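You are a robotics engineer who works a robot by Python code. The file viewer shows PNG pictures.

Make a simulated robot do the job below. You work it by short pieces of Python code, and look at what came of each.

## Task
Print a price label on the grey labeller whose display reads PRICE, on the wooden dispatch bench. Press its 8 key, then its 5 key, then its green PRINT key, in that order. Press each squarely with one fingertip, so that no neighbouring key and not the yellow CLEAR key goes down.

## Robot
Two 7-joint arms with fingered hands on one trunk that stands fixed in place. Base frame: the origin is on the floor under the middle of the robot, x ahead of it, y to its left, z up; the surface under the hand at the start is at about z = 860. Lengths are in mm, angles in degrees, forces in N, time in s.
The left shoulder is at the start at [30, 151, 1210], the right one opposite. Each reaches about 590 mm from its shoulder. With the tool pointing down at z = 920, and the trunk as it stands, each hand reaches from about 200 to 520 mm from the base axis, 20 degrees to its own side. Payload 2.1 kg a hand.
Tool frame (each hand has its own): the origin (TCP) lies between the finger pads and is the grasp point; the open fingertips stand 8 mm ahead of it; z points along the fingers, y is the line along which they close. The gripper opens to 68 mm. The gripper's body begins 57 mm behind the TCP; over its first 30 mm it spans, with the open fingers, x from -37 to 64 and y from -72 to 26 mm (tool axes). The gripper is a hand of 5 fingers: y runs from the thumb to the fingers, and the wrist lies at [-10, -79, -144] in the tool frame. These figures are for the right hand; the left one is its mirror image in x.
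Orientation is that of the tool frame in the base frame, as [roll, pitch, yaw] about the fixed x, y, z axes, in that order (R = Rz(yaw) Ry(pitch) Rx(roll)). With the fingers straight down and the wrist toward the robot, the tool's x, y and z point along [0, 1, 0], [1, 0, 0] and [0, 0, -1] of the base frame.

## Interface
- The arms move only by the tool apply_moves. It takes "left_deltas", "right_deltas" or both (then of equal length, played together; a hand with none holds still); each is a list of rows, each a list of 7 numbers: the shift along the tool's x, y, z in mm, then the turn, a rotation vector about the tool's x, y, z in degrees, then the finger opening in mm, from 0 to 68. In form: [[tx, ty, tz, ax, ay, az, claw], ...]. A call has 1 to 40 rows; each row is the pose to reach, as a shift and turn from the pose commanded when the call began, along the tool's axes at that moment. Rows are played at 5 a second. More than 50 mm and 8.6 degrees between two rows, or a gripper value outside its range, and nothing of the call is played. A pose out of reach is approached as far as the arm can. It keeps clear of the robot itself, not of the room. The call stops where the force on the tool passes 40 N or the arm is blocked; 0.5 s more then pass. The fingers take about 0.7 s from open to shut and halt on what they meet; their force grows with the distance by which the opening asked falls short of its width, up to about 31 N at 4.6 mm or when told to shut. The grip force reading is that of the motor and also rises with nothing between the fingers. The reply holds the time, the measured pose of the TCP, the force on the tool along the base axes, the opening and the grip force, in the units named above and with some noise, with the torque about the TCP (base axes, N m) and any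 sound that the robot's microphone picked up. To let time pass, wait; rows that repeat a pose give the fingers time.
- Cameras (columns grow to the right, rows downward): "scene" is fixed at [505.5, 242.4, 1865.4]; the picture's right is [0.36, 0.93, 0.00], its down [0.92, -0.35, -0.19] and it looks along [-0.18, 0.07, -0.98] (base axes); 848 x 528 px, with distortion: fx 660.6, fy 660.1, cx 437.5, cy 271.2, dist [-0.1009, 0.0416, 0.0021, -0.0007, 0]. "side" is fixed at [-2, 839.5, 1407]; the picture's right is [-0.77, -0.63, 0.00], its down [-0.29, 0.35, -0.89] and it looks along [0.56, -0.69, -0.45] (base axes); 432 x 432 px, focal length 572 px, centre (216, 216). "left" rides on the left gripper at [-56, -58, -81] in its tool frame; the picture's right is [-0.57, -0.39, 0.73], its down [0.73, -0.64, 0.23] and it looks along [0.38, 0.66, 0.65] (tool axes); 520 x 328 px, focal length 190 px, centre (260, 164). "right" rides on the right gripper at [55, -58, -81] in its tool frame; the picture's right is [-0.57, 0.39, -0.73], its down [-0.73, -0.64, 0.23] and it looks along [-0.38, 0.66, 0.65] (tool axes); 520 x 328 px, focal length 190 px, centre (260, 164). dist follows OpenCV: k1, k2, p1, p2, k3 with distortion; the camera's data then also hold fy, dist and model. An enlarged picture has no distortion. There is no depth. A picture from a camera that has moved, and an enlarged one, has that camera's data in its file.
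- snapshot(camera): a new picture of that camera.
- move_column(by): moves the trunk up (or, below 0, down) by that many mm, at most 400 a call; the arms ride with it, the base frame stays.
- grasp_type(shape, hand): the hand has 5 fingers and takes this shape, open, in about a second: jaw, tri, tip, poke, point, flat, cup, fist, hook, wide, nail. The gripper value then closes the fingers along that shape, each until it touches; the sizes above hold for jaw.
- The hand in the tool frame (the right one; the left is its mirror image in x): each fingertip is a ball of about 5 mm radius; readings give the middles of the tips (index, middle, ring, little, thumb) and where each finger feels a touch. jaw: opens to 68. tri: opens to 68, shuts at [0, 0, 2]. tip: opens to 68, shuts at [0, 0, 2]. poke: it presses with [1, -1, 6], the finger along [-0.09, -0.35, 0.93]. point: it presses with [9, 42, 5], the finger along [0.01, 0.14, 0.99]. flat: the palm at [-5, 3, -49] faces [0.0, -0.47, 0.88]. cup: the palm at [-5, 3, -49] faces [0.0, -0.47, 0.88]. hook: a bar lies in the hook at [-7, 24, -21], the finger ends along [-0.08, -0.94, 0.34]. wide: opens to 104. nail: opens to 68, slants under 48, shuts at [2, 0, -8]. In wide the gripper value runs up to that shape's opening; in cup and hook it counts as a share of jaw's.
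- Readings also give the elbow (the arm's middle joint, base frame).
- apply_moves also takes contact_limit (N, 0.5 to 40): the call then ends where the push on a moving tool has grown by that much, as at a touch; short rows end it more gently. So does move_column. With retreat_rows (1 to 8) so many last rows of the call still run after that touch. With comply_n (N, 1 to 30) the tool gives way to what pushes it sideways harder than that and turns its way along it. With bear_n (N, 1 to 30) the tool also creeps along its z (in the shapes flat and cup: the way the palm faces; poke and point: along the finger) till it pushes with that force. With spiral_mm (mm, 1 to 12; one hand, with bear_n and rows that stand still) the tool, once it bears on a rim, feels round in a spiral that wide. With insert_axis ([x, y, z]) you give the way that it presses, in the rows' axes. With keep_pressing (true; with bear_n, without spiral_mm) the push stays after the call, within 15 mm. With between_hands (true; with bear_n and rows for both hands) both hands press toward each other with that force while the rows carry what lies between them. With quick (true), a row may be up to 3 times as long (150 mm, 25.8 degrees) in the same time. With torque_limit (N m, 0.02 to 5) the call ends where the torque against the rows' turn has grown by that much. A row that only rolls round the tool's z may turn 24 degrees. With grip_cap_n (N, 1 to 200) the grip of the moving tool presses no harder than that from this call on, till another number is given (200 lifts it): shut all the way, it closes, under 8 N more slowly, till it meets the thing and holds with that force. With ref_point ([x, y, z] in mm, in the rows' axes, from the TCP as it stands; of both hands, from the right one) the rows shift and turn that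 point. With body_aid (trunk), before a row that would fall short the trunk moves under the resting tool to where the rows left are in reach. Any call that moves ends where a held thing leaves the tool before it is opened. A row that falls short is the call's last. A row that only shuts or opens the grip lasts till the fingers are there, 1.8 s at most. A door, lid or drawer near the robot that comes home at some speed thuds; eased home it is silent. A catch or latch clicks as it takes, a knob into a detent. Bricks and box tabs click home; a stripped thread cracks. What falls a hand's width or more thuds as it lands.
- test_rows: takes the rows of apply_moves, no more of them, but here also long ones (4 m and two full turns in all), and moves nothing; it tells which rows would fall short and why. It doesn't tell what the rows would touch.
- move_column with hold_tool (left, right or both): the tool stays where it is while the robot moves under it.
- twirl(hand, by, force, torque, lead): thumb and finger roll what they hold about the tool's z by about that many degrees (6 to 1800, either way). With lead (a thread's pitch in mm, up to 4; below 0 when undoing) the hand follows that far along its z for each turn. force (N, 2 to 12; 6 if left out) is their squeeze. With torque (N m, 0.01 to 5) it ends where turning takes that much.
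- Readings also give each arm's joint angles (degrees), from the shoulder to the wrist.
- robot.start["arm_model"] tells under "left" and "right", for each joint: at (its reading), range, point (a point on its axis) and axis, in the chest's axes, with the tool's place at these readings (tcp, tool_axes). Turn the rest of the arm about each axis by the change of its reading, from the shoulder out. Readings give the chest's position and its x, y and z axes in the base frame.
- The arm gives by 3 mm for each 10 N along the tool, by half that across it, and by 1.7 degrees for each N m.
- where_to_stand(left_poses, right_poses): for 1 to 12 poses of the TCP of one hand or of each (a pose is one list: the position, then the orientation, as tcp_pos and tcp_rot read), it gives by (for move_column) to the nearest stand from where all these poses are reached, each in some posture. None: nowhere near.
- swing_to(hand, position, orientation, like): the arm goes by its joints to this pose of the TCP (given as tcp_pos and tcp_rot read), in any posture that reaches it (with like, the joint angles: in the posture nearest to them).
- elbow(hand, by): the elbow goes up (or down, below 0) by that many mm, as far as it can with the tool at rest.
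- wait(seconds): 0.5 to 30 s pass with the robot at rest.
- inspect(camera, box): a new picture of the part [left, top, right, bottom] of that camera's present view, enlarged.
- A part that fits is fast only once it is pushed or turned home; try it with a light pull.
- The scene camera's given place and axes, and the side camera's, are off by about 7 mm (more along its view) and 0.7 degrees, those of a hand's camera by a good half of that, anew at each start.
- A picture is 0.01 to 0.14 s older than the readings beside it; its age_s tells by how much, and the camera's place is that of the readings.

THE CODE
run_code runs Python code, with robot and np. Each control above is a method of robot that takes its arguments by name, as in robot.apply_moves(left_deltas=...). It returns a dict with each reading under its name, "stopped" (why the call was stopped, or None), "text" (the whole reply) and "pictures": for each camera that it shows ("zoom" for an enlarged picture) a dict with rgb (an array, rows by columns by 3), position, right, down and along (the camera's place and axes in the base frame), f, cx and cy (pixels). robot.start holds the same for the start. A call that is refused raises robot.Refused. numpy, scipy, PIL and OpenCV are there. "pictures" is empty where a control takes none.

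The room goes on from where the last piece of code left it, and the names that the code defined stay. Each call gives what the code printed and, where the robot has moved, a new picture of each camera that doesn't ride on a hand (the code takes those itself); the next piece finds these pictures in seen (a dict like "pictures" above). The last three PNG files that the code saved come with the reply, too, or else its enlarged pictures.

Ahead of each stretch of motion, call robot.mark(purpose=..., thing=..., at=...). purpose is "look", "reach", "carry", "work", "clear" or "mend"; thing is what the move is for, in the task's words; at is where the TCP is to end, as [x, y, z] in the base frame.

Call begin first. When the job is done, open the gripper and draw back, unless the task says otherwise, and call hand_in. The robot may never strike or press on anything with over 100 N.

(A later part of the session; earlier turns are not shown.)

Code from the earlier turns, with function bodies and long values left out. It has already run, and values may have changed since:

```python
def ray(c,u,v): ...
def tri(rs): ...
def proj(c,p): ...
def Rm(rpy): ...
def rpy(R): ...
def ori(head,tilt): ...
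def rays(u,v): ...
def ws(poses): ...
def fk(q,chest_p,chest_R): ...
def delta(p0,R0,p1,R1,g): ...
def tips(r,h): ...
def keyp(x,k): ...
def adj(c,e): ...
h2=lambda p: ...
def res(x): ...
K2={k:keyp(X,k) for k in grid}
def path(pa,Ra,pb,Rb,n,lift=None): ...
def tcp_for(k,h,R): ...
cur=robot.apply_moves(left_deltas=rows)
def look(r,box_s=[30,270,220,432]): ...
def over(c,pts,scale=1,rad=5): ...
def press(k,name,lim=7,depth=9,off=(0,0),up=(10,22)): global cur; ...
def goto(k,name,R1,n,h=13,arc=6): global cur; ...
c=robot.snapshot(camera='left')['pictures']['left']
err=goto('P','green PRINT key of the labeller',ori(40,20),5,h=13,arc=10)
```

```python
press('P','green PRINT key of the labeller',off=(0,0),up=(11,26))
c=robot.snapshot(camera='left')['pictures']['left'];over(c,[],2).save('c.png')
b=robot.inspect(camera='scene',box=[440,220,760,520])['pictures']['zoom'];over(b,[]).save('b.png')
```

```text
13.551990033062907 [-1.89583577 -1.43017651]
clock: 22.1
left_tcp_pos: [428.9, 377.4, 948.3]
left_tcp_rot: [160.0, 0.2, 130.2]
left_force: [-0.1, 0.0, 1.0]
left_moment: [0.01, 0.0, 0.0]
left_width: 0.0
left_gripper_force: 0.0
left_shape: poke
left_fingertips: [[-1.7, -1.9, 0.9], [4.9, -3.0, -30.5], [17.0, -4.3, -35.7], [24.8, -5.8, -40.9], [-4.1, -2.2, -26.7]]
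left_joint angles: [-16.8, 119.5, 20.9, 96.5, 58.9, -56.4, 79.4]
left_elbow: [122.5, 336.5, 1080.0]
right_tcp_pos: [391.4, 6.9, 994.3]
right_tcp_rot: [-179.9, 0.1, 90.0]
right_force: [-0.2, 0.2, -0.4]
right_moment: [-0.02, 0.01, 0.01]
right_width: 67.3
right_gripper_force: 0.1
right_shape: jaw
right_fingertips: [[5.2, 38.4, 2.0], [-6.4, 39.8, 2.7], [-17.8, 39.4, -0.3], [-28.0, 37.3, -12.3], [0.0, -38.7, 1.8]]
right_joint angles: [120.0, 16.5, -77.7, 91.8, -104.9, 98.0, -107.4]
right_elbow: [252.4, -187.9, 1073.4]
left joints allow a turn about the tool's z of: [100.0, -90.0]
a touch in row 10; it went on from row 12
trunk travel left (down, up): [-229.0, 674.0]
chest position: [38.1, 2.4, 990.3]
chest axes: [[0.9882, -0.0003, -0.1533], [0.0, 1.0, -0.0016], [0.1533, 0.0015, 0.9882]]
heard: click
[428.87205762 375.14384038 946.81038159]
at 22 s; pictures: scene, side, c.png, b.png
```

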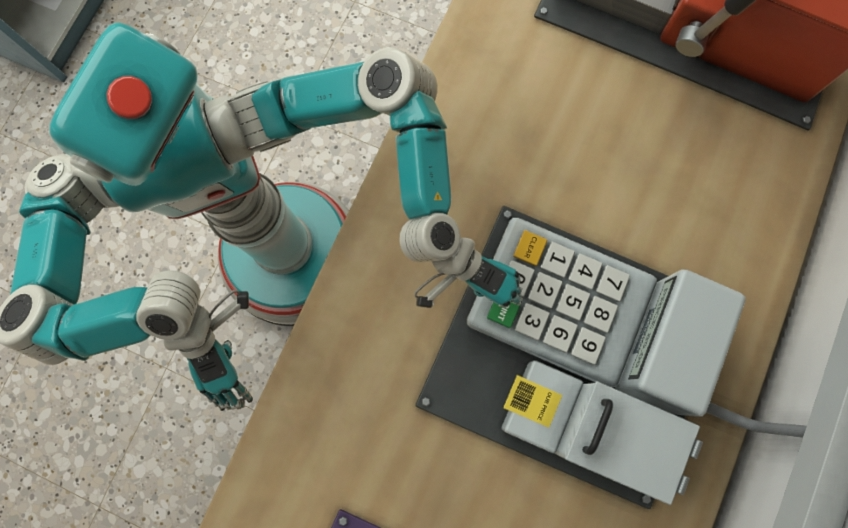

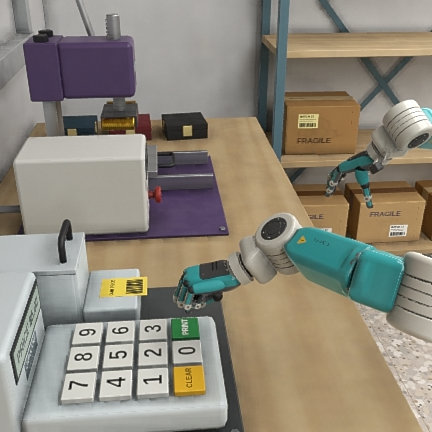

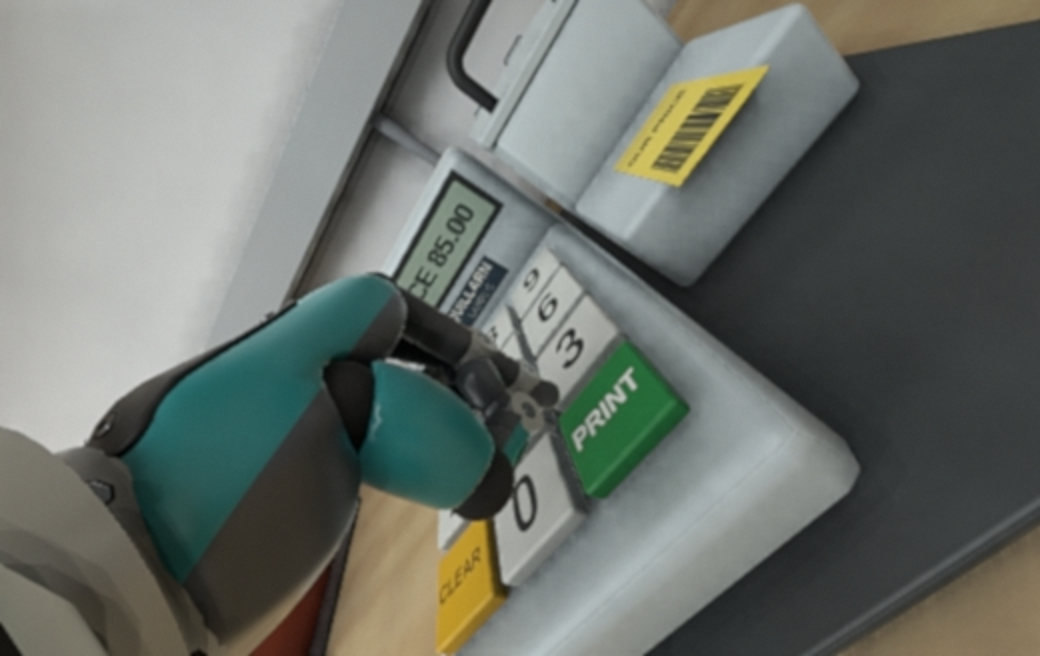

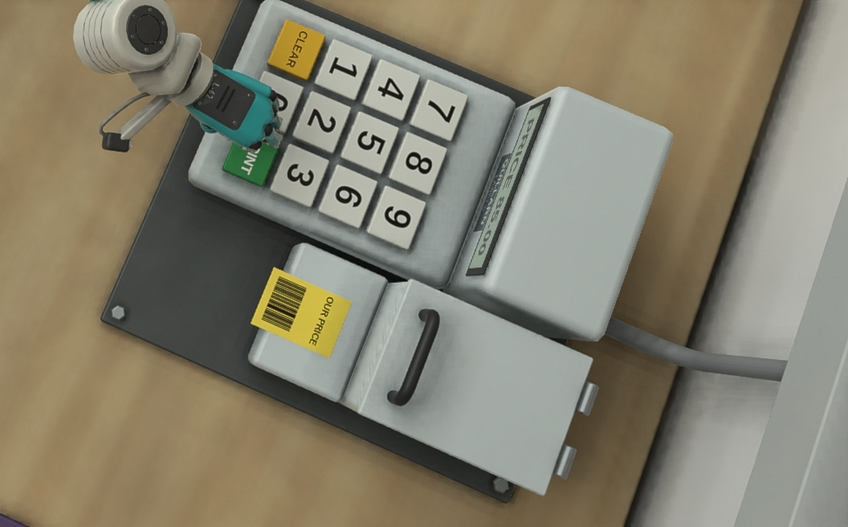

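```python
p0=np.array(cur['left_tcp_pos']);R0=Rm(cur['left_tcp_rot'])
pb=np.array([350,315,1030.]);R1=ori(35,15)
P=path(p0,R0,pb,R1,5,lambda s:15*np.sin(np.pi*s))
rows=[delta(p0,R0,p,R,g) for (p,R),g in zip(P,(0,20,45,68,68))]
tt=robot.test_rows(left_deltas=rows)['text'];print(tt)
assert tt.startswith('every row')
robot.mark(purpose='clear',thing='labeller',at=[float(x) for x in pb])
cur=robot.apply_moves(left_deltas=rows);print(cur['text'])
b=robot.inspect(camera='scene',box=[440,200,760,520])['pictures']['zoom'];over(b,[]).save('b.png')
a=robot.inspect(camera='side',box=[0,220,220,432])['pictures']['zoom'];over(a,[],2).save('a.png')
```

```text
every row is in reach
left fingertips at the last pose, as now bent (base frame): [[350.0, 313.0, 1028.0], [338.0, 314.0, 1059.0], [329.0, 321.0, 1063.0], [323.0, 327.0, 1068.0], [345.0, 307.0, 1055.0]]
clock: 23.5
left_tcp_pos: [350.6, 313.7, 1030.5]
left_tcp_rot: [165.1, -0.2, 124.6]
left_force: [-0.6, 0.1, 0.3]
left_moment: [-0.01, 0.02, -0.03]
left_width: 0.0
left_gripper_force: 0.1
left_shape: poke
left_fingertips: [[-1.7, -1.9, 0.9], [4.9, -3.0, -30.5], [17.0, -4.3, -35.7], [24.8, -5.8, -40.9], [-4.1, -2.2, -26.7]]
left_joint angles: [11.9, 117.7, 22.8, 113.0, 78.7, -78.5, 66.4]
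left_elbow: [68.9, 341.1, 1098.2]
right_tcp_pos: [391.3, 7.1, 994.2]
right_tcp_rot: [-179.9, 0.1, 90.0]
right_force: [0.1, -0.4, -0.1]
right_moment: [0.0, 0.0, -0.01]
right_width: 67.3
right_gripper_force: 0.0
right_shape: jaw
right_fingertips: [[5.2, 38.4, 2.0], [-6.4, 39.8, 2.7], [-17.8, 39.4, -0.3], [-28.0, 37.3, -12.3], [0.0, -38.7, 1.8]]
right_joint angles: [120.0, 16.4, -77.7, 91.6, -104.9, 97.9, -107.5]
right_elbow: [252.4, -187.9, 1073.4]
left joints allow a turn about the tool's z of: [140.0, -100.0]
trunk travel left (down, up): [-229.0, 674.0]
chest position: [36.6, 2.2, 990.0]
chest axes: [[0.9883, -0.0002, -0.1527], [0.0, 1.0, -0.0015], [0.1527, 0.0015, 0.9883]]
at 24 s; pictures: scene, side, b.png, a.png
```

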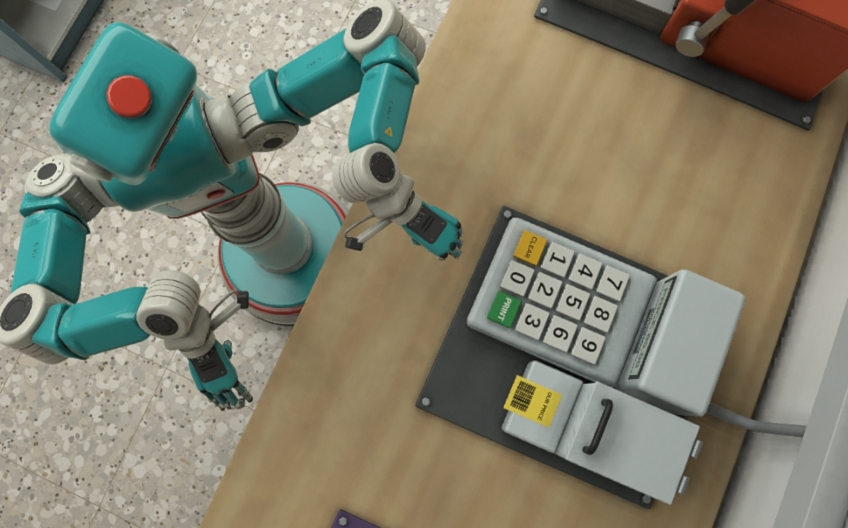

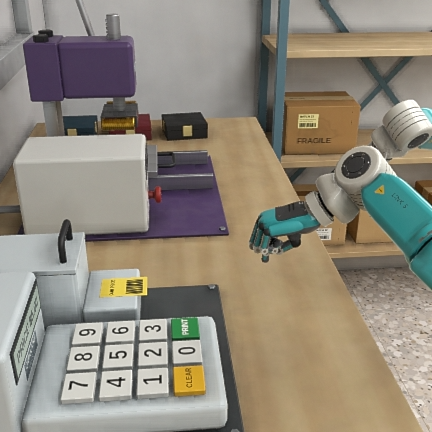

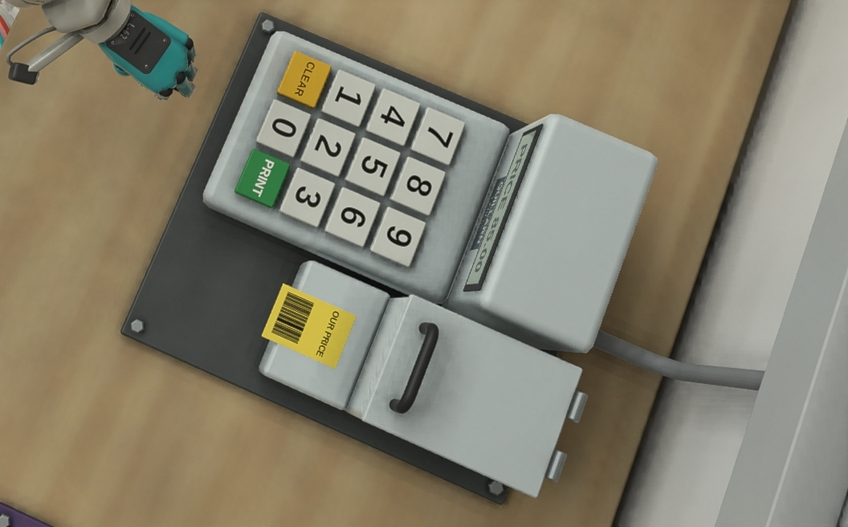

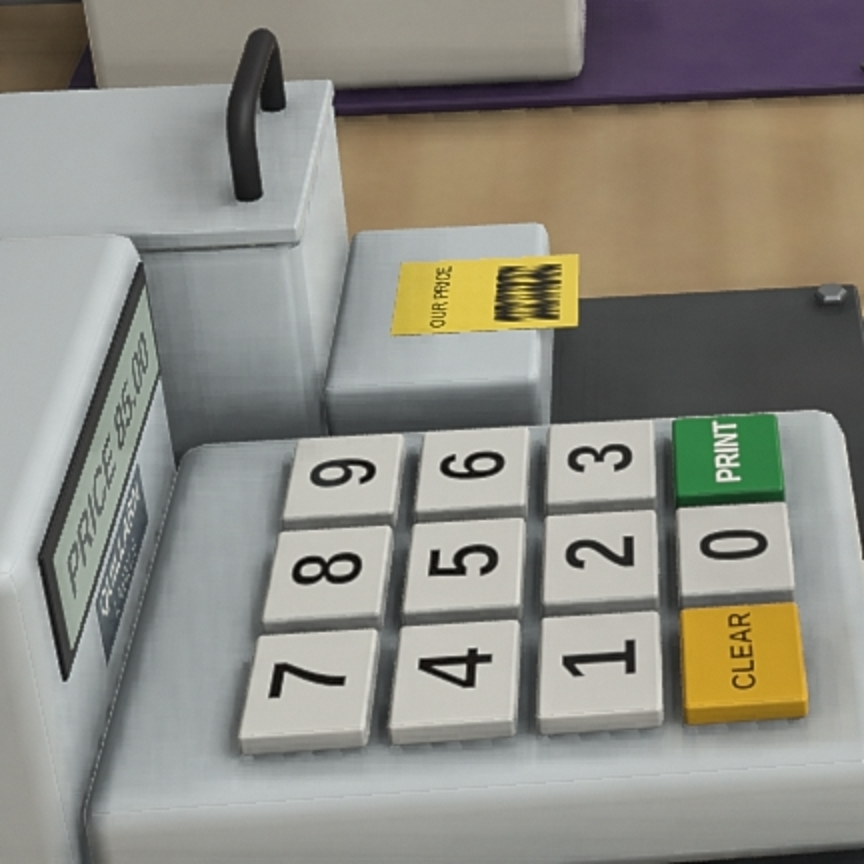

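```python
robot.mark(purpose='clear',thing='labeller',at=[float(x) for x in cur['left_tcp_pos']])
cur=robot.grasp_type(shape='jaw',hand='left');print(cur['left_width'],cur['left_tcp_pos'],cur['left_force'],cur['stopped'])
```

```text
62.2 [351.0, 314.1, 1030.4] [-1.0, 0.3, 0.0] None
at 24 s; pictures: scene, side
```

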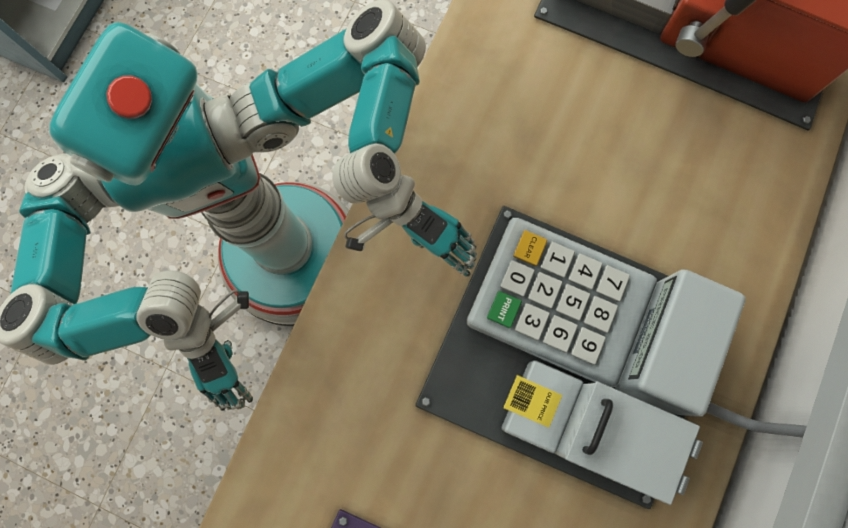

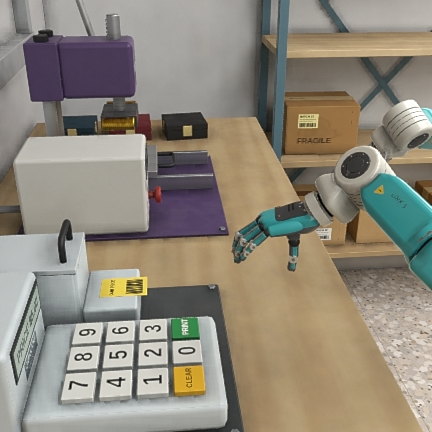

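Request:
hand_in()

```text
Handed in.
```

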